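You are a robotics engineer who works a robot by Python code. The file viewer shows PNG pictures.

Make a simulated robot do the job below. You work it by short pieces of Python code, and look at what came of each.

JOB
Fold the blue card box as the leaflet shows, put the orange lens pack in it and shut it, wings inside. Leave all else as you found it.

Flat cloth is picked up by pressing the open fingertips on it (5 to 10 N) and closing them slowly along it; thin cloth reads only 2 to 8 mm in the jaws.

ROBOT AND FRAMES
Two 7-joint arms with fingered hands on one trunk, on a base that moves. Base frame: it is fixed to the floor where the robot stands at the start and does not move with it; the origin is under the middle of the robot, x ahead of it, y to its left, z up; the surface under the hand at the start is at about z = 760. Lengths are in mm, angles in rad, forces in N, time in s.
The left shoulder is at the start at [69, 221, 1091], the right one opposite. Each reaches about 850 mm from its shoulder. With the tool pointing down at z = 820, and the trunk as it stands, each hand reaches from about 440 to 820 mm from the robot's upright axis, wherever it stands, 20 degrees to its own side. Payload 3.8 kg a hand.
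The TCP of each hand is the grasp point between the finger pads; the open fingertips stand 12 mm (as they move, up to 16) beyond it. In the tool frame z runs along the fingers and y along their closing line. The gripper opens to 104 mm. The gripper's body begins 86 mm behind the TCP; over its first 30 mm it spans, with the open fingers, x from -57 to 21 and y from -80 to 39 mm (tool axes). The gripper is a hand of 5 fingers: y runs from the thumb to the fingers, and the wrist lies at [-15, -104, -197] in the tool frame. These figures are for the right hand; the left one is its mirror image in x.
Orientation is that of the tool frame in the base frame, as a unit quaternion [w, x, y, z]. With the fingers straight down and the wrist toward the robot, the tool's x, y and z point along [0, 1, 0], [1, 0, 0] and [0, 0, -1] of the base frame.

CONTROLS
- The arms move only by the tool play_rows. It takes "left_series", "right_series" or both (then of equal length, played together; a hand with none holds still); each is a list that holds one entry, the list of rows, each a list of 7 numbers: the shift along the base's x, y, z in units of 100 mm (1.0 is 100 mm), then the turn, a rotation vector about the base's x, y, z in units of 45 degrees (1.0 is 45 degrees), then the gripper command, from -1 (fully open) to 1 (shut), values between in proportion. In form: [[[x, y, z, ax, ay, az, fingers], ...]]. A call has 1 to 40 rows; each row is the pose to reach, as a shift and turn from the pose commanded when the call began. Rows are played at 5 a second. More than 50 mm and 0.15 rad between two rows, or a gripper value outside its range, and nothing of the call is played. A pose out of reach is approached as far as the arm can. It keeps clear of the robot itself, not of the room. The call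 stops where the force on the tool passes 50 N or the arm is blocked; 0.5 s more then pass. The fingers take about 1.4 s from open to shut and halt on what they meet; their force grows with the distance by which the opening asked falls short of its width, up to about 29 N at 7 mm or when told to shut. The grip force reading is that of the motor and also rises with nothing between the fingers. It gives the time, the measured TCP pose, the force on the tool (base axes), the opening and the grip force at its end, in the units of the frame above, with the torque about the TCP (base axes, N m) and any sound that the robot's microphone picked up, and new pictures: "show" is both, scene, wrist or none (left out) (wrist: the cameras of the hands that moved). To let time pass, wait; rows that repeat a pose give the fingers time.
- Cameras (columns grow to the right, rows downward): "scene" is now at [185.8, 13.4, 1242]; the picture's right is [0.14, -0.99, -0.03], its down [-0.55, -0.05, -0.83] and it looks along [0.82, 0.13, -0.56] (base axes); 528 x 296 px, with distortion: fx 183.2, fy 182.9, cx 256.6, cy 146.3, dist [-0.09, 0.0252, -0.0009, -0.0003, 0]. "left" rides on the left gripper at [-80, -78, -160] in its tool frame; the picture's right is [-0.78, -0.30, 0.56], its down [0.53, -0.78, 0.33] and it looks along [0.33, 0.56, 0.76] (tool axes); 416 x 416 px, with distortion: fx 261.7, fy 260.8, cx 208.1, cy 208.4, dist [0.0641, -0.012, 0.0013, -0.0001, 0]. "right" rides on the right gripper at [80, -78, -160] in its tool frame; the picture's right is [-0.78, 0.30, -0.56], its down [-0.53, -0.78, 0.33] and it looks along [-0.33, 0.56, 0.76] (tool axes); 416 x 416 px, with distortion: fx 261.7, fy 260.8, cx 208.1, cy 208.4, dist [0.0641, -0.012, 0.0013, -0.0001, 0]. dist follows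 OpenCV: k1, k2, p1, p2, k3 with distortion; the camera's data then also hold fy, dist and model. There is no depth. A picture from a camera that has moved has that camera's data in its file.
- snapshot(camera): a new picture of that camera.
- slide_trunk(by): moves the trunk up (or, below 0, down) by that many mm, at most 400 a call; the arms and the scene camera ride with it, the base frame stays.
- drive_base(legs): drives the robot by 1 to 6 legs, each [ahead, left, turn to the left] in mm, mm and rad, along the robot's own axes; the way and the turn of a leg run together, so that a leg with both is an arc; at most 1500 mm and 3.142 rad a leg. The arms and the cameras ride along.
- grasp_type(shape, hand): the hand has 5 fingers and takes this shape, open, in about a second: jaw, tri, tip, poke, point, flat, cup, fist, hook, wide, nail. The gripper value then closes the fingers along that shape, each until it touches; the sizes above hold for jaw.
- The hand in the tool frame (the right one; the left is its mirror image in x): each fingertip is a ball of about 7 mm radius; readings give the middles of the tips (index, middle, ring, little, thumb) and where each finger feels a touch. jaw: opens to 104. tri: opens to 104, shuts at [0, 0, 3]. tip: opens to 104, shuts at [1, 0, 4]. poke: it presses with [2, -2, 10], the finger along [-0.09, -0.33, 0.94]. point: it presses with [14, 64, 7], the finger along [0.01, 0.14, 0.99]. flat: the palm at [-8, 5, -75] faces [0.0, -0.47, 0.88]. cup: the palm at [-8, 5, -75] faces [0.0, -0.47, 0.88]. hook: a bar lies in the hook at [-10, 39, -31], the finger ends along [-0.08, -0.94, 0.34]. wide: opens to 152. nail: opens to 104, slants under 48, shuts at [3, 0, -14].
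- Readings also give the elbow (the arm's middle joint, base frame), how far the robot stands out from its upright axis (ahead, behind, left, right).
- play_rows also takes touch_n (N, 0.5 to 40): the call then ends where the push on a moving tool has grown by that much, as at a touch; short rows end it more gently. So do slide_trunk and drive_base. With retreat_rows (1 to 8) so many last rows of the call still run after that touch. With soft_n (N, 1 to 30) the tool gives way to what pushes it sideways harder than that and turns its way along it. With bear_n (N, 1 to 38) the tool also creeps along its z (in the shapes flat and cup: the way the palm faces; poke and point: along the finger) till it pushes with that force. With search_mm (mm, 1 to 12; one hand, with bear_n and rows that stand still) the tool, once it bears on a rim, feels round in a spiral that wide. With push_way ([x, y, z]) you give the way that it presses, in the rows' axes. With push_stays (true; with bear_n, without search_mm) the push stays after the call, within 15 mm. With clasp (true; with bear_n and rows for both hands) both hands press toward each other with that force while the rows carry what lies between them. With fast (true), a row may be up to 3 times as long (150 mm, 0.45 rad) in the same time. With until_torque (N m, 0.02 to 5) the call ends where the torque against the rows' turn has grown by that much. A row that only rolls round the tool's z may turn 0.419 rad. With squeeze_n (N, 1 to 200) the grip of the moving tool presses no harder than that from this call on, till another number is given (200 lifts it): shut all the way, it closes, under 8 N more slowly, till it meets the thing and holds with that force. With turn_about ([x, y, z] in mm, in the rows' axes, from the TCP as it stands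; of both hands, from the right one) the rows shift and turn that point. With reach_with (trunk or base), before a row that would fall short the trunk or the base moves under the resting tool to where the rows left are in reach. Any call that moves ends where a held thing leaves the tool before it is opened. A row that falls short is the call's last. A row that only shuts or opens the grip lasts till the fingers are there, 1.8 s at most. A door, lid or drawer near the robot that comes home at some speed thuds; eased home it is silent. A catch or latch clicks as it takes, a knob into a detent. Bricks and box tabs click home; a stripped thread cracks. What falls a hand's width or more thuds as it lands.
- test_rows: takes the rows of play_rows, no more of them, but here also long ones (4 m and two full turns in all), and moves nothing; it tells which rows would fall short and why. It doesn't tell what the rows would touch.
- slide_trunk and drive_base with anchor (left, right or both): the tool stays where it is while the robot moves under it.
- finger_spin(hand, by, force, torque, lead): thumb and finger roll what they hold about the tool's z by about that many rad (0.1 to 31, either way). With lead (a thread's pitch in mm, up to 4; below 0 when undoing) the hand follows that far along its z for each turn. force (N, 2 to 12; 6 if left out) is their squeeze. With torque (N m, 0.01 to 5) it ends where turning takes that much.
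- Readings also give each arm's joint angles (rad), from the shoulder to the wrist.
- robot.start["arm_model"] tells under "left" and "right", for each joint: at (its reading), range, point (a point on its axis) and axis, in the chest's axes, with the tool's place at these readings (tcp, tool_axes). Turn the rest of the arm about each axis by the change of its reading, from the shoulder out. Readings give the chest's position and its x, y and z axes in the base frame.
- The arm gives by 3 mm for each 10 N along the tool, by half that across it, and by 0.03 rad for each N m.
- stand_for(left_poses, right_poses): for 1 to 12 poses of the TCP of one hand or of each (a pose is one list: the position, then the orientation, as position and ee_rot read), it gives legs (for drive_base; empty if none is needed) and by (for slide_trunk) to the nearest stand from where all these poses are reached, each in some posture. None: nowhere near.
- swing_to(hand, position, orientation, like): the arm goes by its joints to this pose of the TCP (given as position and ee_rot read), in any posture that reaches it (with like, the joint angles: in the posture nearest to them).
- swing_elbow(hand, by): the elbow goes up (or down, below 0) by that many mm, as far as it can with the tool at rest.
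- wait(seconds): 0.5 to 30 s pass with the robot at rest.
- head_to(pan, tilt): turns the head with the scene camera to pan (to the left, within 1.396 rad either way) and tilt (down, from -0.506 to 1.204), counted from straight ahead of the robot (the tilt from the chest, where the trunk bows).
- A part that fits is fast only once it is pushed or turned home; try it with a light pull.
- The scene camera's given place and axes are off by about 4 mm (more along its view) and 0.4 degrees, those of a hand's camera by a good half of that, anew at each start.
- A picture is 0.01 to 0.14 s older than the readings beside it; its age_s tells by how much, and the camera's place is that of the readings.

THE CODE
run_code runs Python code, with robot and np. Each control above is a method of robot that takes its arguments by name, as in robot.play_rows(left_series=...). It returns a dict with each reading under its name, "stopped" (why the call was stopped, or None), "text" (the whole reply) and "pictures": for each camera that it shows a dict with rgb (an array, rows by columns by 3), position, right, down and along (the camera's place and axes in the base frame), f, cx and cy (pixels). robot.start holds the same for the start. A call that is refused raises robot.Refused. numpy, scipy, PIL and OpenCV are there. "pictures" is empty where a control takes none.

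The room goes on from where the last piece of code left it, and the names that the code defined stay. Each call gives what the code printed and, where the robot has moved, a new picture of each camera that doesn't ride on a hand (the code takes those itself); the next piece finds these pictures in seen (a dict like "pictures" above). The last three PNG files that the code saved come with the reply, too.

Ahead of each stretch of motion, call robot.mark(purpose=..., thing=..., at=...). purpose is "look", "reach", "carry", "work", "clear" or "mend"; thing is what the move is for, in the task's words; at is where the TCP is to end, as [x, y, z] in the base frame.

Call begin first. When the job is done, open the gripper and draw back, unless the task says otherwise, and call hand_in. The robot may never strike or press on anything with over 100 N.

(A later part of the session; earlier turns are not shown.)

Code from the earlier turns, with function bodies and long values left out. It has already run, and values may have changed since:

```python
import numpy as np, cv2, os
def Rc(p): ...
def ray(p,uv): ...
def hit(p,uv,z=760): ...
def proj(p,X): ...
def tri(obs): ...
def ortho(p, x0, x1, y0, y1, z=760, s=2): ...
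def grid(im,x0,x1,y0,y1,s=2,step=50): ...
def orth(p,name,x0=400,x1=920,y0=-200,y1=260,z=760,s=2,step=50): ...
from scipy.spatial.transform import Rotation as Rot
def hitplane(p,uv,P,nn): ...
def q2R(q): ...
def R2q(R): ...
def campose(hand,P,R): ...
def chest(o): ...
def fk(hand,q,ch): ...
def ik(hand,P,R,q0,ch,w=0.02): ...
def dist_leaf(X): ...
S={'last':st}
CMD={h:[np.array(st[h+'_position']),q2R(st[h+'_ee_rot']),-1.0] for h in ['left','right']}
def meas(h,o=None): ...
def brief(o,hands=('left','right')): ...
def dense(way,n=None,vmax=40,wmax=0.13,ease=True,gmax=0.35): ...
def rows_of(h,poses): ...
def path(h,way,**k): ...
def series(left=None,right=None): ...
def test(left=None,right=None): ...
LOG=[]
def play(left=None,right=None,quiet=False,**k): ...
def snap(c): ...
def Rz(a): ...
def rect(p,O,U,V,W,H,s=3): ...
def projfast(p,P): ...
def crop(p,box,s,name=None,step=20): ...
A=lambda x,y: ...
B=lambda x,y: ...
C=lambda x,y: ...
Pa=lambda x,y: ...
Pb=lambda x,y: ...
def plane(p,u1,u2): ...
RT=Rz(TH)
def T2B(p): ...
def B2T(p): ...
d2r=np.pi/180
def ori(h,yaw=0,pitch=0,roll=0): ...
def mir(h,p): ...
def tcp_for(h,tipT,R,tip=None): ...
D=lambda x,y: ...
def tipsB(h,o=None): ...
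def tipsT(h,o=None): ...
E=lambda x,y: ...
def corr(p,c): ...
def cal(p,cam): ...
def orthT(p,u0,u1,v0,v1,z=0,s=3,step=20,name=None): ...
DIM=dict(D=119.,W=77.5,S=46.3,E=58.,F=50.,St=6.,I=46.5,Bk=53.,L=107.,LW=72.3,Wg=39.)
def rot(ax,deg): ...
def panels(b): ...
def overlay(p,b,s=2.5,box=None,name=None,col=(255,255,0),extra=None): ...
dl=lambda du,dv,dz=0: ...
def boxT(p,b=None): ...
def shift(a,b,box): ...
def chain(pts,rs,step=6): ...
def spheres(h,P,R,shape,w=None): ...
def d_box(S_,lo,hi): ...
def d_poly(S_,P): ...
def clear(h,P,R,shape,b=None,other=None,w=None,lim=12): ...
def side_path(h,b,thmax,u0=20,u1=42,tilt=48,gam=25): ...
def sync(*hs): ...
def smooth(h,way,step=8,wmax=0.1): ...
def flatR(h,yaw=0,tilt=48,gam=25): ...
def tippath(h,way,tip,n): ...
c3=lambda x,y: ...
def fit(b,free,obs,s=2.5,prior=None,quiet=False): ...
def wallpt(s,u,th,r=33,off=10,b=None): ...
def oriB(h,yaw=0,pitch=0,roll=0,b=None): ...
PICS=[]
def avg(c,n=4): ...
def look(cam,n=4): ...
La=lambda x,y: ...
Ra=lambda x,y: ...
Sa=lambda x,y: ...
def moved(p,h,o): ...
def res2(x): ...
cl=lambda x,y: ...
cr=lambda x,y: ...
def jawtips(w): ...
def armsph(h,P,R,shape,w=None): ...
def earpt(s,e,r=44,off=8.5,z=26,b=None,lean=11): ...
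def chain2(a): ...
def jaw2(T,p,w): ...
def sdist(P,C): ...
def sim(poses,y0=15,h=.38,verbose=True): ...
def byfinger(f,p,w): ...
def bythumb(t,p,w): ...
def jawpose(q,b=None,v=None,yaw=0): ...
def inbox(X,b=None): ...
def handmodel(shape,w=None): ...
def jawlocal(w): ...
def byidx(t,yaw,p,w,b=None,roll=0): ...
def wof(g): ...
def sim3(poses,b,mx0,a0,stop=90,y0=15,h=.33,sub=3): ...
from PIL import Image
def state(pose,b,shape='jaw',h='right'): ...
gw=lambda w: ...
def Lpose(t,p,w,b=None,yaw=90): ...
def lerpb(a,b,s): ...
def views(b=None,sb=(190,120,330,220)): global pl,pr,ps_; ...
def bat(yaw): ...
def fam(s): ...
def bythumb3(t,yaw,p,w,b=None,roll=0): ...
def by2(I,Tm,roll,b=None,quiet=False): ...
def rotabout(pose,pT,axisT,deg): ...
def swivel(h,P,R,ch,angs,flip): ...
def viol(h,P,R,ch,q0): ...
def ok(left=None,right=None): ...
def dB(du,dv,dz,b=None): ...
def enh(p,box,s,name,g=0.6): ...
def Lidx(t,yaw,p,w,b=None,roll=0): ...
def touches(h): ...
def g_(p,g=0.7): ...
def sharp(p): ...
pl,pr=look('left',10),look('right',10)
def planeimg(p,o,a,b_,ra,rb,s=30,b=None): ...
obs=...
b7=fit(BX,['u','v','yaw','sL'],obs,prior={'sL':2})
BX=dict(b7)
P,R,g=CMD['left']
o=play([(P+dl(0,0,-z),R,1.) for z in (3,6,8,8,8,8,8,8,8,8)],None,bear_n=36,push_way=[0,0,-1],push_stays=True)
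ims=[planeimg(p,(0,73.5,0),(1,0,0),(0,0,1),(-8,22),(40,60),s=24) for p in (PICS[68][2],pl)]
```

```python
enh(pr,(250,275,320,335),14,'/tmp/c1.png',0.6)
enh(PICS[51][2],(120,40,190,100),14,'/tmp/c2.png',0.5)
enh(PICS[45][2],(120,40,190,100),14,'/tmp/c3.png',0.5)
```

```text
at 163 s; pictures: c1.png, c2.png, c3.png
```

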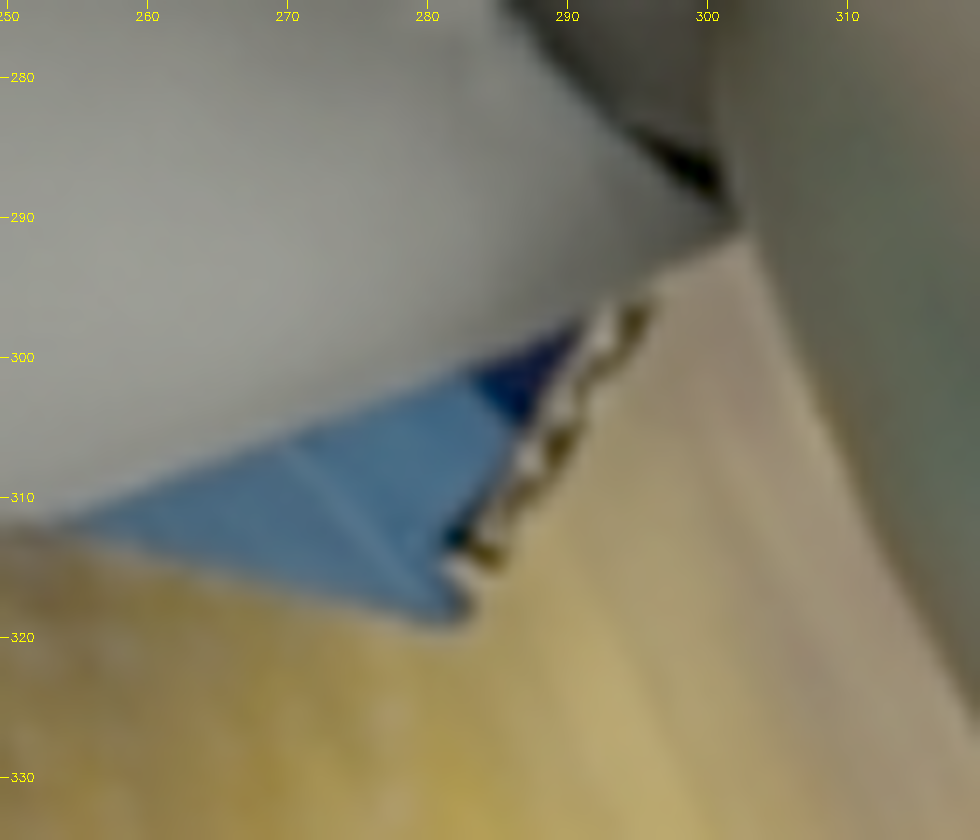

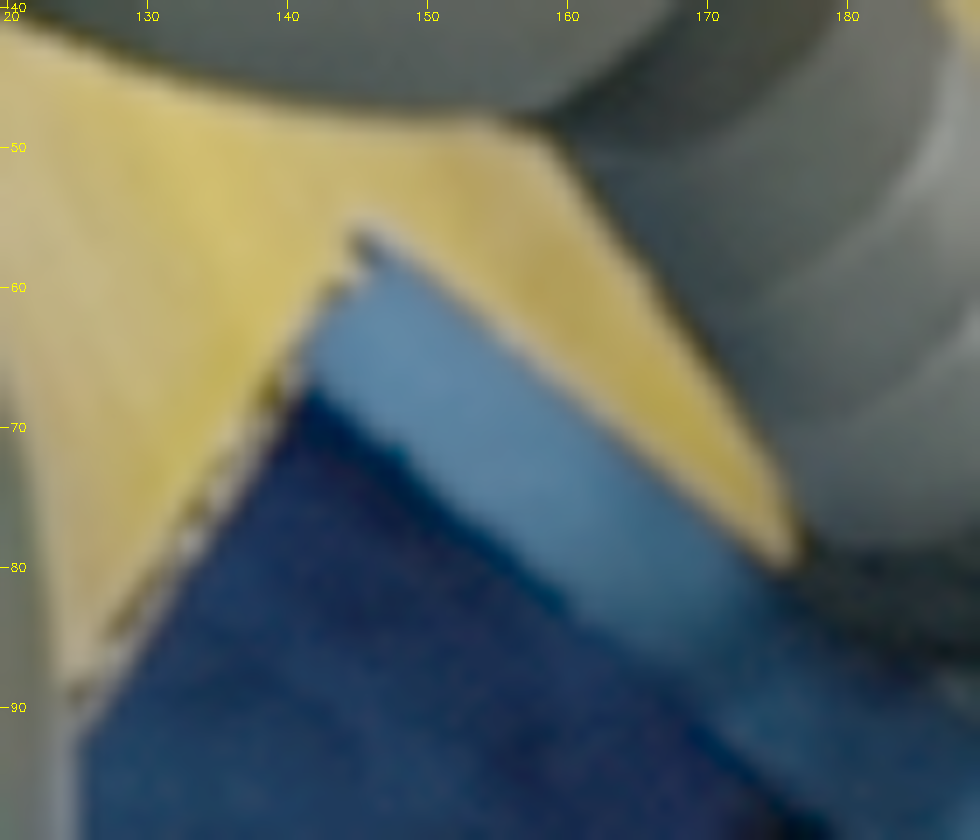

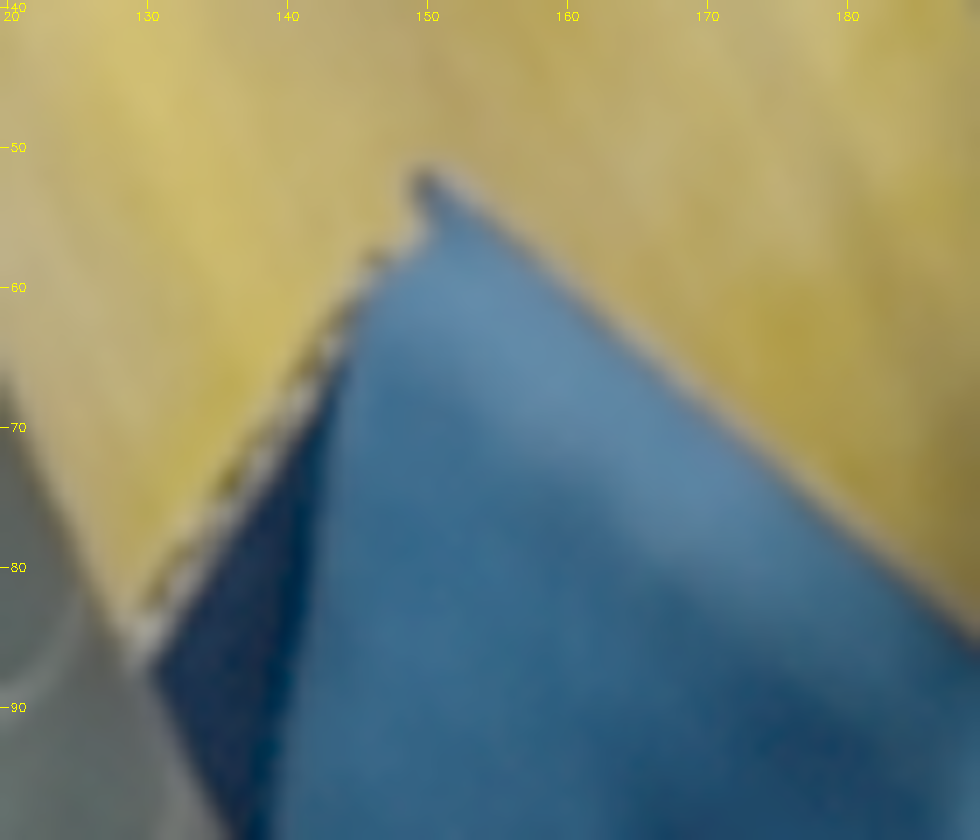

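```python
def tch(h,o):
    P,R=meas(h,o); return [None if (t is None or isinstance(t,str)) else B2T(P+R.apply(t)) for t in (o.get(h+'_touch') or [None]*5)]
seenT=set()
for o in LOG:
    if o['time']<129 or o['time'] in seenT: continue
    seenT.add(o['time'])
    for h in ('left','right'):
        t=tch(h,o)
        if len(t)==5 and t[0] is not None and t[1] is not None and t[4] is not None:
            d=(t[0]-t[1])[:2]; d/=np.linalg.norm(d); n=np.array([d[1],-d[0]])
            yw=15.3 if o['time']<152 else 18.9
            if h=='left' and o['time']<130: yw=0.8
            nb=rot([0,0,1],yw)[:2,0 if h=='right' else 1]
            print(o['time'],h,'grip',o[h+'_grip_force'],'by line',round(abs((t[4]-t[0])[:2]@n),1),'by box',[round(abs((t[4]-x)[:2]@nb),1) for x in t[:2]],'z',[round(x[2],1) for x in (t[0],t[1],t[4])],'line yaw',round(np.degrees(np.arctan2(d[1],d[0]))-90,1))
```

```text
129.1 left grip 20.4 by line 3.3 by box [np.float64(3.6), np.float64(2.7)] z [np.float64(18.6), np.float64(18.5), np.float64(25.0)] line yaw -266.3
132.9 left grip 28.6 by line 2.7 by box [np.float64(2.4), np.float64(2.9)] z [np.float64(19.2), np.float64(16.2), np.float64(24.9)] line yaw -257.3
135.8 left grip 27.5 by line 1.8 by box [np.float64(1.5), np.float64(2.0)] z [np.float64(18.8), np.float64(16.8), np.float64(26.4)] line yaw -256.8
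138.8 left grip 27.6 by line 3.5 by box [np.float64(3.3), np.float64(3.6)] z [np.float64(19.2), np.float64(17.8), np.float64(26.3)] line yaw -256.1
141.7 left grip 28.1 by line 2.8 by box [np.float64(3.6), np.float64(2.3)] z [np.float64(19.6), np.float64(19.2), np.float64(22.5)] line yaw -249.0
144.9 left grip 28.1 by line 2.4 by box [np.float64(2.8), np.float64(2.1)] z [np.float64(19.4), np.float64(18.9), np.float64(23.6)] line yaw -251.7
147.1 left grip 28.0 by line 3.0 by box [np.float64(3.6), np.float64(2.4)] z [np.float64(20.0), np.float64(22.2), np.float64(24.7)] line yaw -251.0
147.1 right grip 29.0 by line 9.4 by box [np.float64(8.8), np.float64(9.6)] z [np.float64(23.3), np.float64(22.8), np.float64(30.3)] line yaw 17.8
148.4 left grip 27.6 by line 2.6 by box [np.float64(3.0), np.float64(2.2)] z [np.float64(19.6), np.float64(22.4), np.float64(25.5)] line yaw -252.4
148.4 right grip 29.1 by line 8.8 by box [np.float64(8.2), np.float64(9.0)] z [np.float64(22.2), np.float64(20.4), np.float64(27.9)] line yaw 18.3
150.6 left grip 27.8 by line 2.7 by box [np.float64(3.0), np.float64(2.4)] z [np.float64(19.3), np.float64(22.8), np.float64(25.0)] line yaw -252.7
150.6 right grip 17.0 by line 9.7 by box [np.float64(10.7), np.float64(8.8)] z [np.float64(7.1), np.float64(11.1), np.float64(15.2)] line yaw 8.1
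151.9 left grip 28.0 by line 3.0 by box [np.float64(3.0), np.float64(3.0)] z [np.float64(19.2), np.float64(23.5), np.float64(24.8)] line yaw -254.8
151.9 right grip 28.9 by line 9.9 by box [np.float64(9.9), np.float64(9.9)] z [np.float64(11.3), np.float64(13.5), np.float64(17.3)] line yaw 15.5
155.7 right grip 11.7 by line 10.1 by box [np.float64(10.4), np.float64(9.7)] z [np.float64(6.5), np.float64(9.4), np.float64(12.8)] line yaw 16.0
157.9 right grip 12.5 by line 9.4 by box [np.float64(9.9), np.float64(8.5)] z [np.float64(6.5), np.float64(9.6), np.float64(13.7)] line yaw 14.1
159.0 right grip 29.1 by line 10.2 by box [np.float64(10.5), np.float64(9.9)] z [np.float64(9.4), np.float64(11.0), np.float64(16.4)] line yaw 16.7
at 163 s; pictures: none, as the robot has not moved
```

```python
print(inbox(tipsT('right')), inbox(B2T(meas('right')[0])))
P,R,g=CMD['right']; u_=inbox(B2T(meas('right')[0]))[0]
P2=P+dB(2.8-u_,0,0.5)
rr=[(P+(P2-P)*s,R,gw(w)) for s,w in ((.3,20),(.6,15),(.9,11),(1,7),(1,3),(1,0),(1,0),(1,0),(1,0),(1,0))]
if ok(None,rr):
    robot.mark(purpose='work',thing='blue card box: inner wall out against the ears, top pressed down',at=[float(x) for x in P2])
    o=play(None,rr,squeeze_n=200); brief(o,['left']); print(inbox(tipsT('left'))[0],inbox(tipsT('right')),touches('right'))
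```

```text
[[ 22.5  -4.5  11.6]
 [ 21.5 -22.1  12.7]
 [ 26.5 -37.8  14.3]
 [ 36.  -52.9  25.6]
 [-17.6 -23.1  22.1]] [  1.5 -17.4  20.3]
every row is in reach
t 166.3 stopped None {'heard': 'click, click'}
  right [464.2, -10.7, 778.3] [-0.071, 0.408, 0.906, -0.085] F [1.6, -3.7, 0.8] T [-0.01, -0.14, -0.19] w 8.4 g 29.1 elb [162.4, -237.4, 923.3]
   > left_mean force: [-3.04, 4.41, 34.42]
   > right_mean force: [0.97, -3.2, -0.1]
   > right_touch: [[10.7, 11.7, 4.8], [-9.0, 5.1, 5.6], -, -, [1.6, -2.8, 0.3]]
   > right joints allow a turn about the tool's z of: [0.0, -1.396]
   > heard: click, click
t 166.3 stopped None {'heard': 'click, click'}
  left [446.6, 65.3, 820.0] [0.139, 0.983, 0.115, 0.017] F [-2.7, 4.5, 35.6] T [-0.21, 0.41, -0.05] w 0.2 g 28.8 elb [161.1, 413.9, 1012.1]
   > left_mean force: [-3.04, 4.41, 34.42]
   > right_mean force: [0.97, -3.2, -0.1]
   > right_touch: [[10.7, 11.7, 4.8], [-9.0, 5.1, 5.6], -, -, [1.6, -2.8, 0.3]]
   > right joints allow a turn about the tool's z of: [0.0, -1.396]
   > heard: click, click
[ 7.8 56.2 57.1] [[  9.4  -6.9  11.5]
 [ 11.9 -27.2  14.1]
 [ 15.  -43.8  14.6]
 [ 23.7 -58.5  25. ]
 [ -7.6 -19.1  18.5]] [array([ 7.2, -5.8, 11.8]), array([  6.3, -26.6,  11.2]), array([ -2.8, -18.6,  18.7])]
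at 166 s; pictures: scene
```

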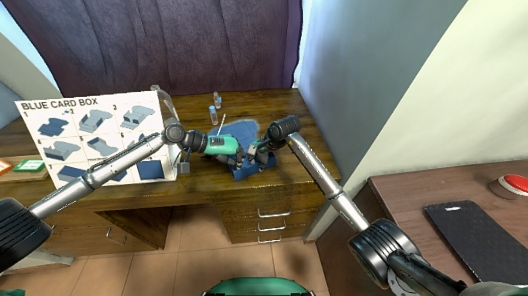

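```python
pl,pr=look('left'),look('right')
BX.update(eL=90,eR=90,sL=90,sR=90,f=90,t=90,i=90,b=0,l=0,wL=0,wR=0)
overlay(pr,BX,name='/tmp/a_r.png'); overlay(pl,BX,name='/tmp/a_l.png')
CMD['left']=[np.array([443.5,66.1,798.6]),q2R([0.128,0.985,0.115,0.016]),1.]
def Mof(b):
    g=lambda k:b.get(k,0.)
    return rot([0,0,1],g('yaw'))@rot([0,-1,0],g('tilt'))@rot([1,0,0],g('roll')), np.array([g('u'),g('v'),1.5+g('z')])
def carry(pose,b0,b1):
    M0,t0=Mof(b0); M1,t1=Mof(b1); Q=M1@M0.T
    return (T2B(Q@(B2T(pose[0])-t0)+t1), RT*Rot.from_matrix(Q)*RT.inv()*pose[1], pose[2])
def lidfr(b):
    M,t=Mof(b); Rb=rot([0,-1,0],b.get('b',0)); o=np.array([DIM['D'],0,0])+Rb@[DIM['Bk'],0,0]; Rl=Rb@rot([0,-1,0],b.get('l',0))
    return M@o+t, M@Rl   # columns: along lid, left, inner normal
def lidpt(x,v,d,b): o,A=lidfr(b); return o+A@np.array([x,v,d],float)
def mixb(a,c,s): 
    r=dict(a); r.update({k:a.get(k,0.)+(c.get(k,0.)-a.get(k,0.))*s for k in set(a)|set(c)}); return r
straw=chain([(200,155,19),(300,129,22),(390,107,25)],[5,3,3]); collar=chain([(140,165,14),(176,158,19),(190,156,19)],[14,19,19])
def dobs(b): return round(min(d_poly(np.vstack([straw,collar]),P) for k,P in panels(b).items() if k in('wL','l','b','sL')),1)
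b_0=dict(BX); b_1=dict(BX,u=48,v=-36,yaw=14,tilt=1,z=1); b_2=dict(BX,u=36,v=-46,yaw=13,tilt=16,z=4); b_3=dict(BX,u=30,v=-42,yaw=13,tilt=38,z=7)
R0p=tuple(CMD['right']); ch=chest(S['last']); q0=np.array(S['last']['right_joint angles'])
for a,c in ((b_0,b_1),(b_1,b_2),(b_2,b_3)):
    for s in (0.33,0.66,1):
        bb=mixb(a,c,s); ps=carry(R0p,b_0,bb); m,q0=viol('right',ps[0],ps[1],ch,q0); print(round(bb.get('tilt',0)),dobs(bb),m,q0.round(2),clear('right',ps[0],ps[1],'jaw',None,None,9))
print(dobs(b_0))
```

```text
0 8.8 0.07 [ 0.55  0.03 -0.43  1.53 -2.77  1.49  2.93] m-table:7.7 i-table:8.8 r-table:10.1
1 10.1 0.07 [ 0.52  0.04 -0.4   1.56 -2.77  1.49  2.93] m-table:8.1 i-table:9.2 r-table:10.5
1 9.7 0.07 [ 0.5   0.06 -0.37  1.59 -2.78  1.49  2.94] m-table:8.5 i-table:9.6 r-table:11.0
6 6.6 0.07 [ 0.41  0.08 -0.35  1.69 -2.8   1.43  2.92] m-table:10.9 i-table:11.5
11 30.7 0.06 [ 0.33  0.09 -0.33  1.78 -2.81  1.35  2.89] 
16 51.4 0.05 [ 0.24  0.11 -0.31  1.86 -2.81  1.26  2.86] 
23 68.8 0.05 [ 0.14  0.12 -0.29  1.93 -2.81  1.11  2.82] 
31 89.6 0.07 [ 0.04  0.14 -0.28  1.98 -2.8   0.94  2.76] 
38 111.4 0.15 [-0.12 -0.15 -0.11  2.01 -2.72  0.86  2.32] 
1.4
at 166 s; pictures: a_r.png, a_l.png
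```

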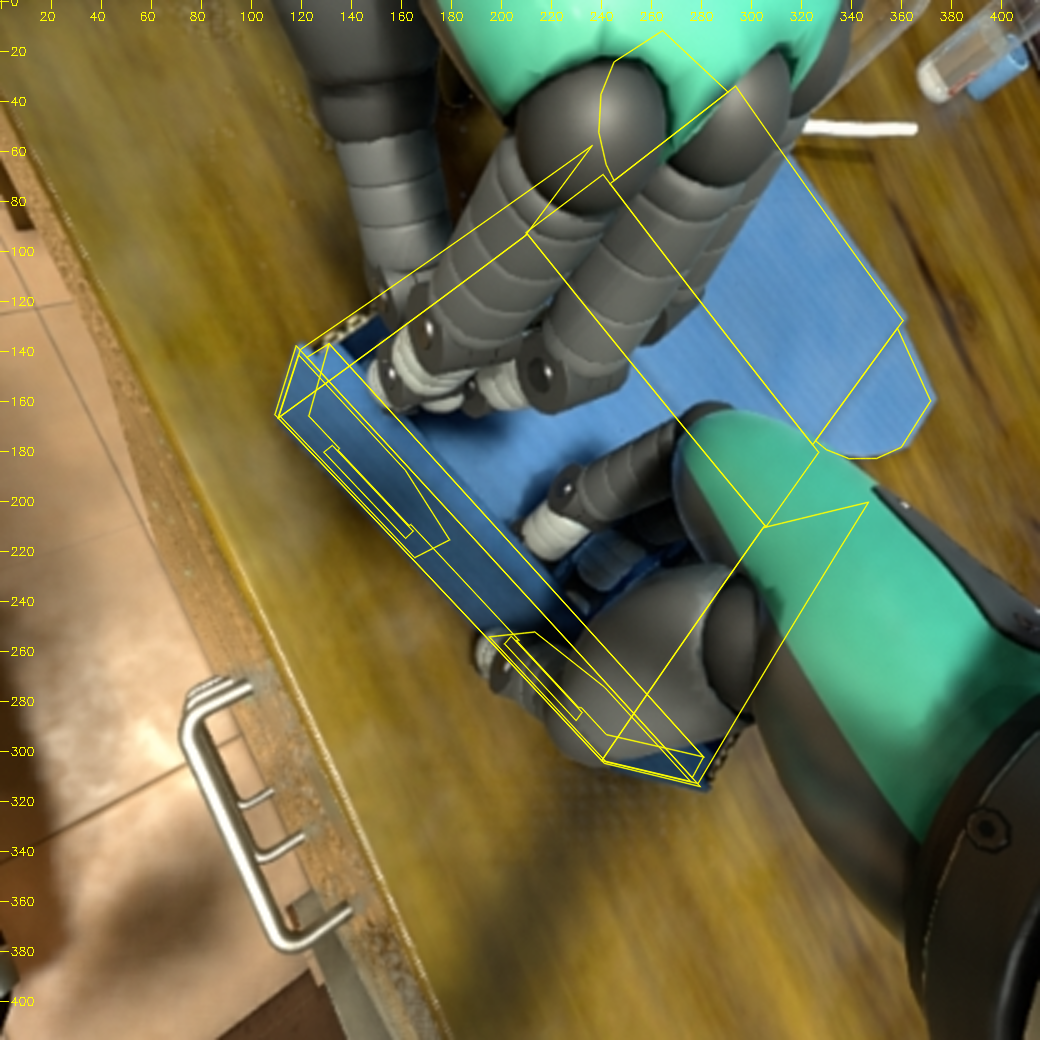

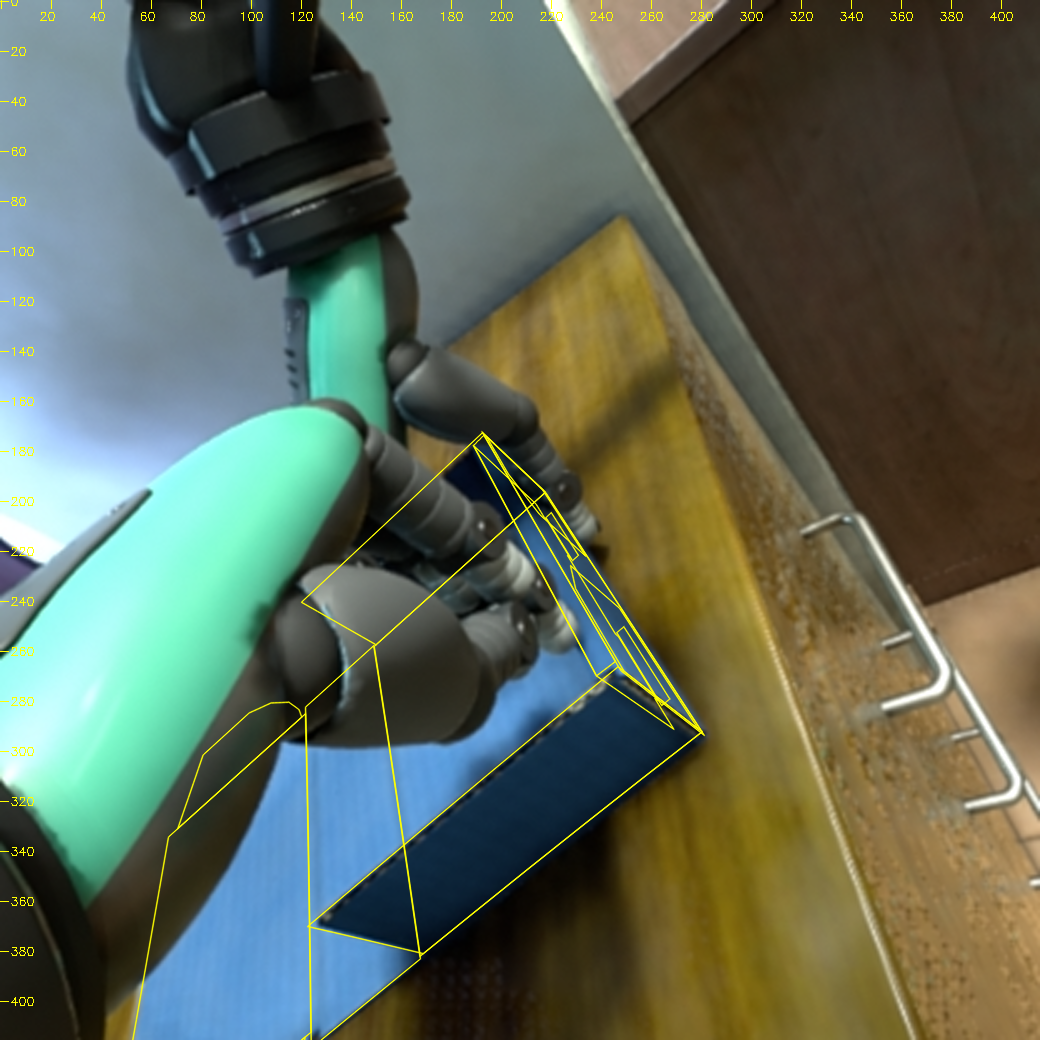

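```python
ps_=look('scene')
print('straw tip',B2T(tri([(pr,np.array([915,128])/2.5),(ps_,np.array([224.7,114.2]))])[0]))
def peg(h,b,v,yaw,p,w,roll=0,rad=18,gap=0.):
    o,A=lidfr(b); e=o+A@[DIM['L'],v,0]; R=oriB(h,yaw,p,roll,b=b); tip=mir(h,handmodel('jaw',w)['i'][-1,:3]); Pn=panels(b)['l']
    for be in np.arange(20,150,1.5):
        t=e+rad*(-np.cos(be*d2r)*A[:,0]-np.sin(be*d2r)*A[:,2]); P=T2B(t)-R.apply(tip); sp=spheres(h,P,R,'jaw',w)
        if min(d_poly(sp[k],Pn) for k in 'imrl')>=gap and be>25: break
    return (P,R,gw(w)),be
b_3=dict(BX,u=30,v=-42,yaw=13,tilt=32,z=6,b=-2,l=-1); b_4=dict(BX,u=30,v=-36,yaw=13,tilt=0,z=0)
def st(s):
    k=min(1,s/0.45); k=k*k*(3-2*k); b=mixb(b_3,b_4,k); tot=29+(135-29)*s; phi=tot-b['tilt']
    b['b']=phi*0.62; b['l']=phi*0.38; return b
for s in np.linspace(0,1,9):
    b=st(s); ps,be=peg('left',b,40,30,-8+14*s,60); Rp=carry(R0p,b_0,b)
    print(round(s,2),round(b['tilt']),round(b['b']),round(b['l']),'beta',be,B2T(ps[0]).round(),clear('left',ps[0],ps[1],'jaw',b,armsph('right',Rp[0],Rp[1],'jaw',9),60),'| R',clear('right',Rp[0],Rp[1],'jaw',None,None,9),round(min(d_poly(v_,panels(b)['l']) for v_ in spheres('right',Rp[0],Rp[1],'jaw',9).values())))
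```

```text
straw tip [359.20759346 106.46620725  32.85644362]
0.0 32 -2 -1 beta 72.5 [230.  69. 143.] i-l:0.3 | R  121
0.12 26 10 6 beta 60.5 [219.  68. 155.] i-l:0.3 | R  117
0.25 13 26 16 beta 48.5 [208.  67. 145.] i-l:0.2 | R  110
0.38 2 41 25 beta 36.5 [187.  65. 133.] i-l:0.1 | R m-table:8.4 i-table:9.3 r-table:10.9 101
0.5 0 51 31 beta 27.5 [160.  59. 138.] i-l:0.3 | R m-table:7.3 i-table:8.4 r-table:9.6 94
0.62 0 59 36 beta 27.5 [133.  53. 144.] i-l:0.3 | R m-table:7.3 i-table:8.4 r-table:9.6 88
0.75 0 67 41 beta 27.5 [106.  47. 143.] i-l:0.3 | R m-table:7.3 i-table:8.4 r-table:9.6 72
0.88 0 75 46 beta 27.5 [ 79.  41. 137.] i-l:0.3 | R m-table:7.3 i-table:8.4 r-table:9.6 49
1.0 0 84 51 beta 27.5 [ 54.  35. 126.] i-l:0.3 cam-other_cam:19.6 | R m-table:7.3 i-table:8.4 r-table:9.6 19
at 166 s; pictures: none, as the robot has not moved
```

```python
straw=chain([(200,155,19),(359,106.5,33)],[5,3])
N=22
def seqb(bs,ts,t):
    i=min(np.searchsorted(ts,t,side='right')-1,len(bs)-2); return mixb(bs[i],bs[i+1],np.clip((t-ts[i])/(ts[i+1]-ts[i]),0,1))
b_2b=dict(b_3,tilt=28,z=5.5)
bl=[seqb([b_0,b_0,mixb(b_0,b_1,.15),b_1,dict(b_1,u=44,v=-45,yaw=13,tilt=4,z=2),b_2,b_2b,b_3,b_3],[0,3,4,8,10,13,16,18,22],k+1) for k in range(N)]
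rr=[carry(R0p,b_0,b) for b in bl]
p0,_=peg('left',b_3,40,32,-8,60); p0=(p0[0]+dB(14,0,0,b_3),p0[1],p0[2])
PL,RL,gL=CMD['left']
def Lmid(t,yaw,p,w): return (T2B(np.array(t,float)),ori('left',yaw,p),gw(w))
ll=dense([(PL,RL,1.),(PL+dl(0,2,50),RL,gw(6))],n=4,ease=False)+dense([(PL+dl(0,2,50),RL,gw(6)),Lmid((60,78,150),66,10,25),Lmid((150,80,205),42,0,55),(p0[0]+dl(-8,0,52),p0[1],p0[2]),p0],n=N-4,ease=False,vmax=25,wmax=0.12)
for k in range(1,N,2):
    print(k,round(bl[k].get('tilt',0)),'obs',dobs(bl[k]),B2T(ll[k][0]).round(),clear('left',ll[k][0],ll[k][1],'jaw',bl[k],armsph('right',rr[k][0],rr[k][1],'jaw',9),wof(ll[k][2]),lim=20))
print(max(np.linalg.norm(a[0]-c[0]) for a,c in zip(ll,ll[1:])))
good=ok(ll,rr)
```

```text
1 0 obs 1.4 [46. 63. 64.] i-i:4.2 i-t:4.2 t-sL:5.4 t-i:5.5 t-t:5.5 i-f:5.9 i-eL:8.3
3 0 obs 4.3 [46. 64. 89.] m-other_palm:32.1 r-other_palm:33.0 i-other_palm:36.0 r-other_i:37.4 m-other_i:38.6
5 1 obs 11.6 [ 53.  71. 121.] 
7 1 obs 12.8 [ 64.  78. 152.] 
9 4 obs 5.6 [ 93.  79. 170.] 
11 12 obs 32.1 [123.  79. 188.] 
13 20 obs 58.9 [153.  80. 205.] 
15 28 obs 78.3 [186.  77. 201.] 
17 32 obs 90.7 [220.  74. 197.] 
19 32 obs 90.7 [239.  73. 177.] 
21 32 obs 90.7 [244.  73. 143.] t-wL:6.5
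17.286931127731524
every row is in reach
at 166 s; pictures: scene
```

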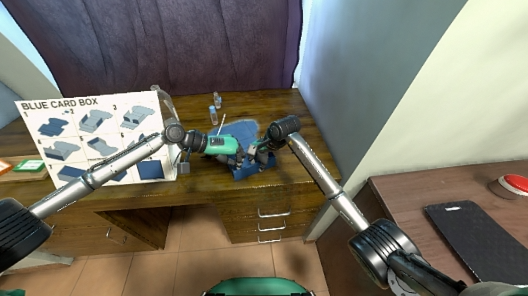

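```python
bl=[seqb([b_0,b_0,mixb(b_0,b_1,.15),dict(b_1,v=-41),dict(b_1,u=44,v=-52,yaw=13,tilt=4,z=2),dict(b_2,v=-50),b_2b,b_3,b_3],[0,3,4,8,10,13,16,18,22],k+1) for k in range(N)]
rr=[carry(R0p,b_0,b) for b in bl]; print(min(dobs(b) for b in bl[4:]))
if ok(ll,rr):
    robot.mark(purpose='reach',thing='blue card box: tilt it and reach behind the lid',at=[float(x) for x in ll[-1][0]])
    o=play(ll,rr)
    print(tipsT('left'), lidpt(108.5,40,0,b_3))
    views(b_3,(190,90,330,190))
```

```text
9.4
every row is in reach
t 171.4 stopped None {}
  left [639.9, 101.3, 904.6] [-0.052, 0.779, 0.624, -0.042] F [0.9, -0.1, -0.4] T [0.0, 0.0, -0.02] w 58.5 g 0.1 elb [280.3, 287.4, 1091.9]
  right [436.4, -59.1, 784.0] [0.114, 0.45, 0.878, 0.119] F [0.0, -0.7, 0.2] T [-0.04, 0.03, -0.14] w 8.1 g 28.3 elb [2.0, -272.8, 877.5]
   > right_touch: [[10.2, 8.3, 2.8], [-9.6, 6.6, 0.9], [-26.2, 3.0, -1.4], -, [-0.2, -2.1, 2.7]]
   > left joints allow a turn about the tool's z of: [0.698, -1.047]
   > right joints allow a turn about the tool's z of: [0.0, -5.411]
[[276.7  58.4 136.1]
 [283.6  75.3 135.5]
 [288.2  90.8 138.1]
 [296.9 103.4 151.1]
 [208.5  87.8 147.7]] [258.82158338  51.87978936 151.16695367]
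at 171 s; pictures: scene, a_l.png, a_r.png, a_s.png
```

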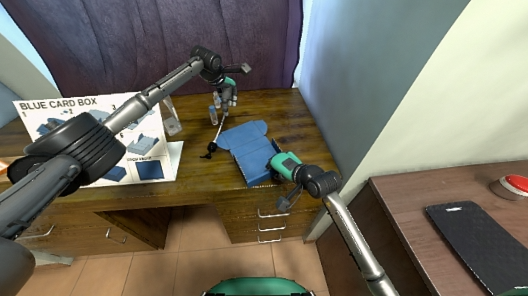

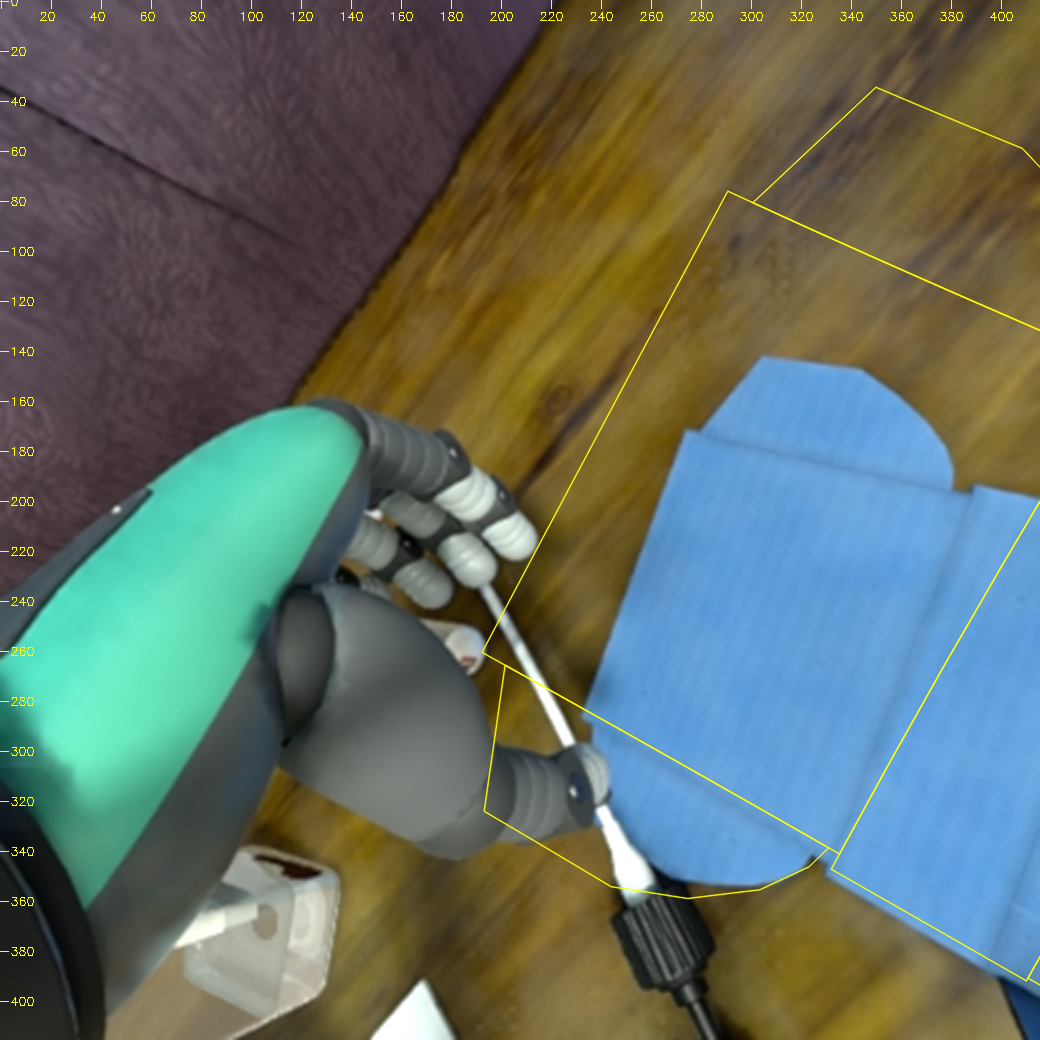

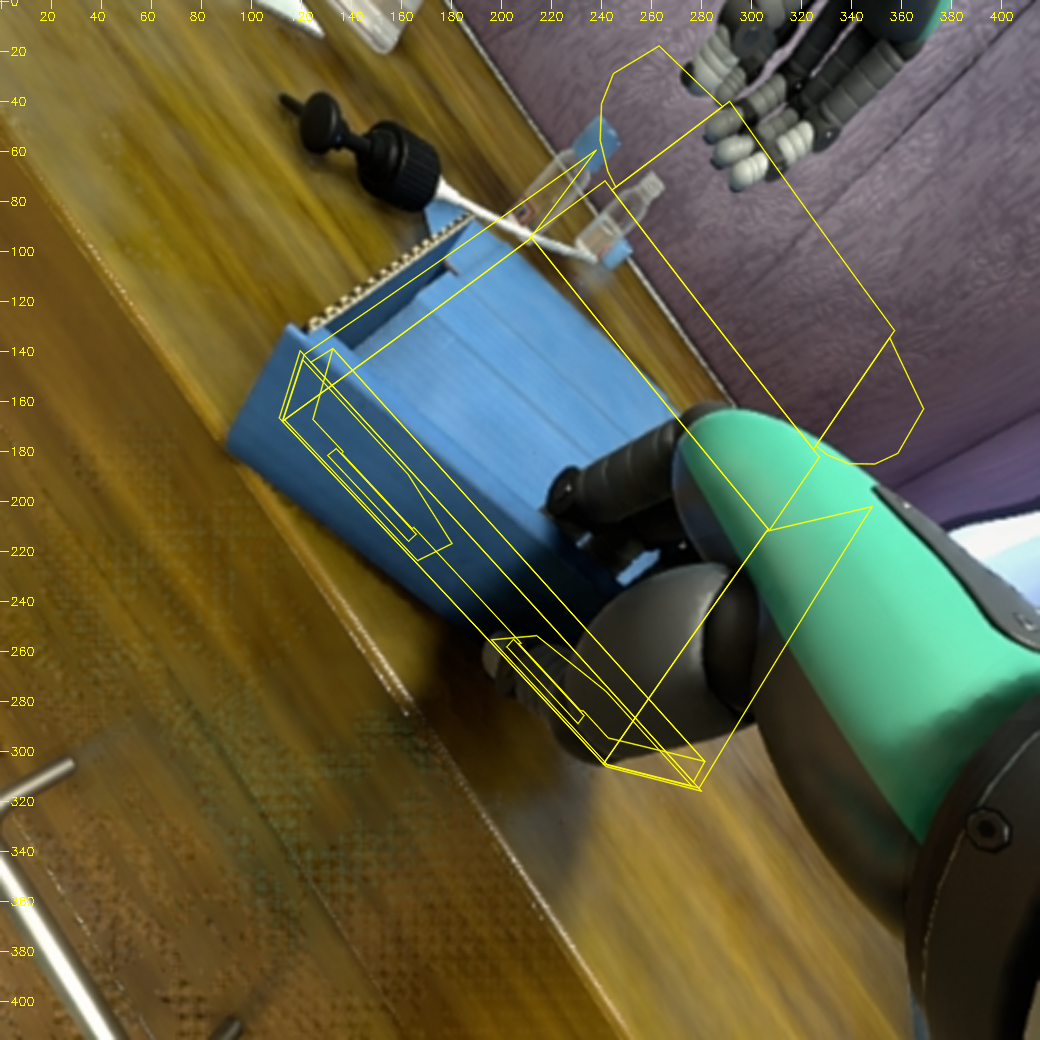

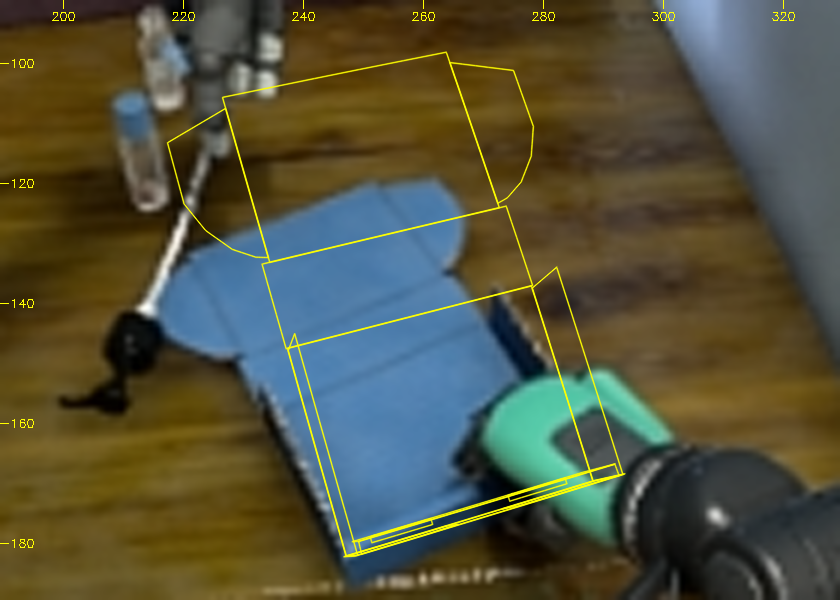

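```python
obs=[(pl,'l',3,(686,430)),(pl,'l',2,(583,716)),(pl,'wR',2,(763,356)),(pl,'wR',3,(862,369)),(pl,'b',3,(976,485)),(pl,'b',2,(825,875)),(pr,'f',1,(228,443)),(pr,'f',2,(290,323)),(pr,'sL',2,(472,213)),(pr,'sL',1,(452,266))]
b8=fit(dict(b_3,tilt=0,z=3,b=0,l=0,yaw=24),['u','v','yaw','tilt','z','roll','b'],obs,prior={'b':3,'roll':3})
overlay(pl,b8,name='/tmp/a_l.png'); overlay(pr,b8,name='/tmp/a_r.png'); overlay(ps_,b8,s=6,box=(190,90,330,190),name='/tmp/a_s.png')
print(lidpt(108.5,0,0,b8),dobs(b8),inbox(tipsT('right'),b8),touches('right'))
print('collar',B2T(tri([(pl,np.array([662,940])/2.5),(pr,np.array([397,166])/2.5)])[0]),'straw tip',B2T(tri([(pr,np.array([597,262])/2.5),(ps_,np.array([227.5,106]))])[0]))
print(S['last']['right_joint angles'],S['last']['left_joint angles'])
```

```text
{'u': 17.9, 'v': -42.8, 'yaw': 20.4, 'sL': 90, 'sR': 90, 'eL': 90, 'eR': 90, 'f': 90, 't': 90, 'i': 90, 'b': -6.6, 'l': 0, 'wL': 0, 'wR': 0, 'tilt': 6.0, 'z': 10.8, 'roll': -5.4} res [0.5, -0.1, -0.0, 2.3, 0.4, -0.4, 0.6, 0.0, -1.8, -1.6, -1.1, 0.1, -1.4, 0.3, 0.6, -0.0, 0.7, -1.9, -16.9, 14.6]
[283.39297932  54.08026924  23.50244783] -2.5 [[ 11.1  -8.5  23.2]
 [ 11.8 -30.1  25.7]
 [ 12.3 -46.   29.6]
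 [ 11.9 -61.6  42. ]
 [ -5.7 -20.6  21.1]] [array([-38.5, -40. ,  23. ]), array([-37.3, -59.6,  26.1]), array([-38.6, -76.5,  28.7]), array([-46.4, -52.1,  20.8])]
collar [176.41674777 155.3272099   19.08886326] straw tip [420.66362966 106.36082477  22.94645022]
[0.023, 0.215, -0.332, 2.004, -2.812, 0.881, 2.848] [1.372, 0.321, -1.122, 0.991, 0.946, -1.201, 0.382]
at 171 s; pictures: a_l.png, a_r.png, a_s.png
```

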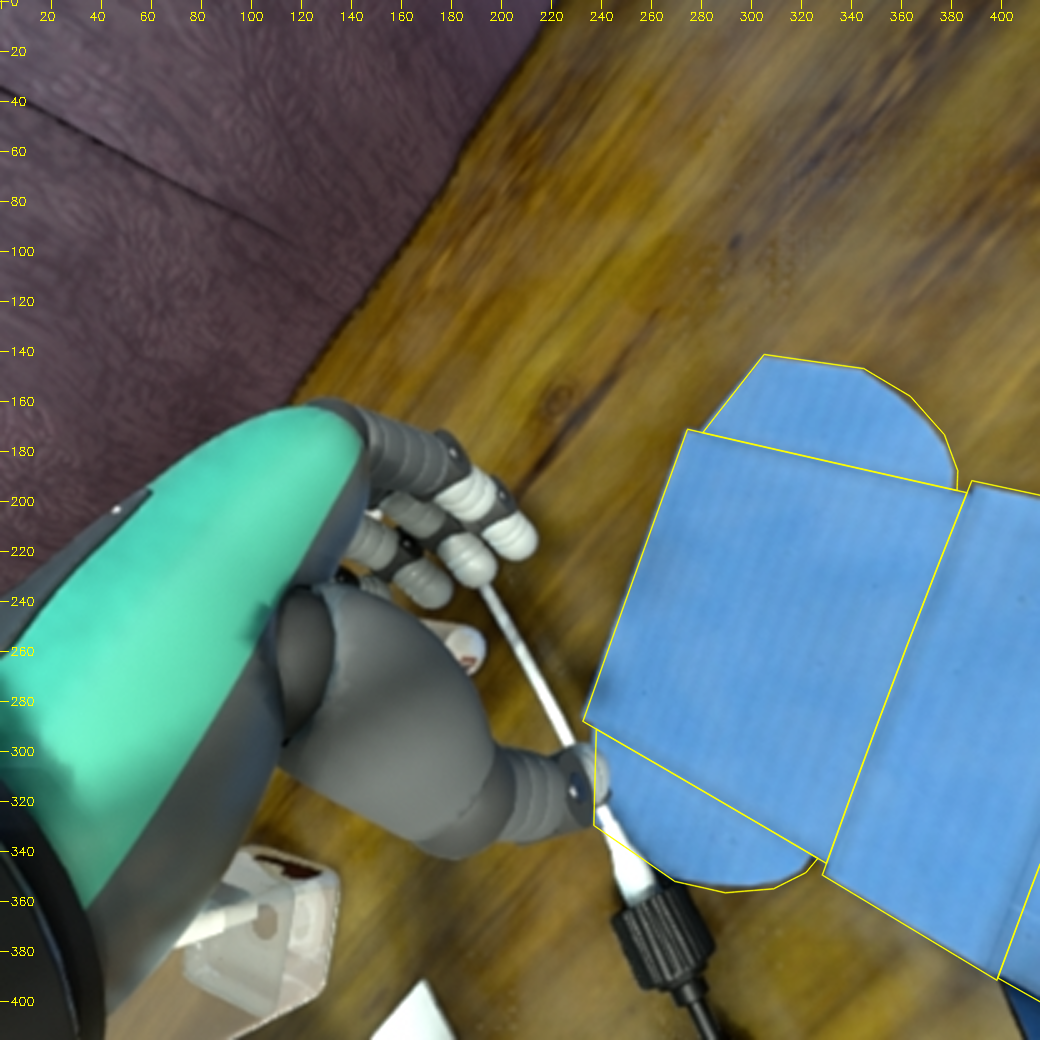

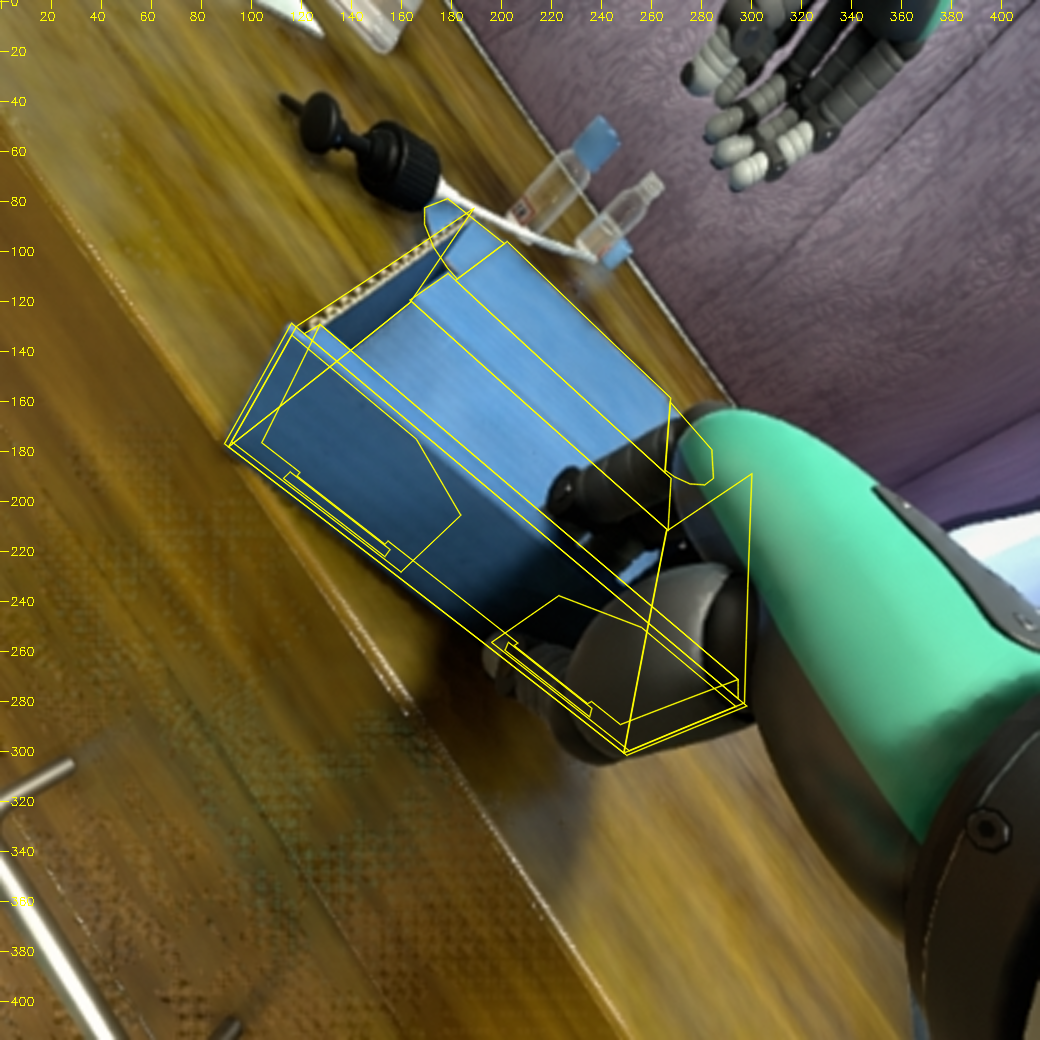

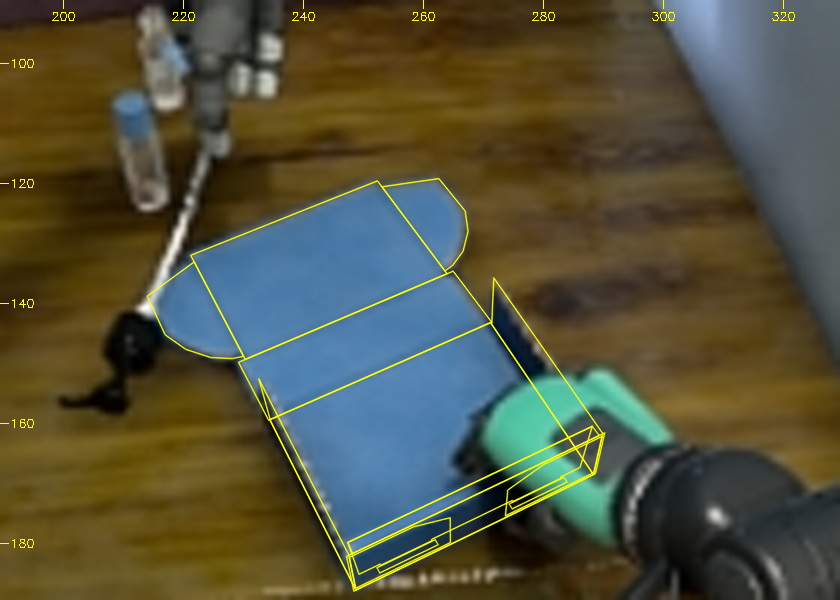

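```python
P,R,g=CMD['right']; c0=B2T(P)
ax=RT.inv().apply(R.apply([1,0,0])); ax[2]=0; ax/=np.linalg.norm(ax); print(ax,c0)
def pit(deg,d): 
    ps=rotabout((P,R,g),c0,ax,-deg); return (ps[0]+dl(*d),ps[1],1.)
rr=path('right',[pit(-3,(4,-25,-3)),pit(0,(8,-52,-3)),pit(12,(12,-60,-3)),pit(25,(14,-60,-3))],n=11,vmax=15,wmax=0.08)
for x in rr[2::2]: print(clear('right',x[0],x[1],'jaw',None,None,9), B2T(x[0]).round())
good=ok(None,rr)
```

```text
[-0.48774628  0.87298543  0.        ] [ 26.64124888 -59.87481353  26.40808769]
t-table:11.1 [ 32. -91.  23.]
t-table:10.3 [  35. -113.   23.]
t-table:9.0 [  38. -119.   23.]
t-table:7.8 [  40. -120.   23.]
t-table:7.1 [  41. -120.   23.]
every row is in reach
at 171 s; pictures: scene
```

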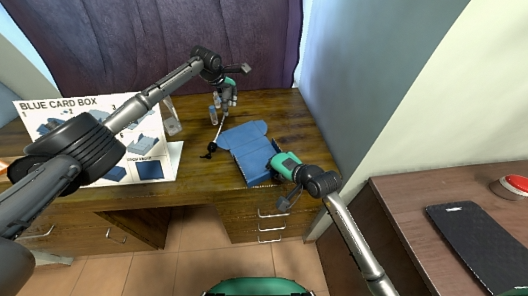

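```python
rr=path('right',[pit(-6,(1,-8,-4)),pit(-6,(5,-32,-4)),pit(0,(8,-54,-3)),pit(12,(12,-60,-3)),pit(25,(14,-60,-3))],n=13,vmax=12,wmax=0.08)
if ok(None,rr):
    robot.mark(purpose='mend',thing='blue card box: free its wing from under the pump and tilt it',at=[float(x) for x in rr[-1][0]])
    o=play(None,rr); print(touches('right'))
    b9=dict(b8,u=32,v=-102,tilt=30,z=8,b=-3)
    views(b9,(190,90,330,190))
```

```text
every row is in reach
t 174.5 stopped None {}
  right [456.1, -117.9, 778.3] [0.21, 0.429, 0.823, 0.307] F [-0.2, 0.4, 0.2] T [0.02, 0.05, 0.0] w 9.2 g 29.4 elb [-23.4, -343.9, 905.8]
   > right_touch: [[3.2, 7.7, 3.2], [-8.7, 5.6, 0.7], [-25.9, 2.3, -1.7], -, [-1.4, -3.6, 1.2]]
   > right joints allow a turn about the tool's z of: [0.524, -4.712]
[array([ -45.2, -108.6,   21. ]), array([ -46.7, -120.7,   22.3]), array([ -48.4, -138.3,   23.2]), array([ -54. , -115. ,   15.1])]
at 175 s; pictures: scene, a_l.png, a_r.png, a_s.png
```

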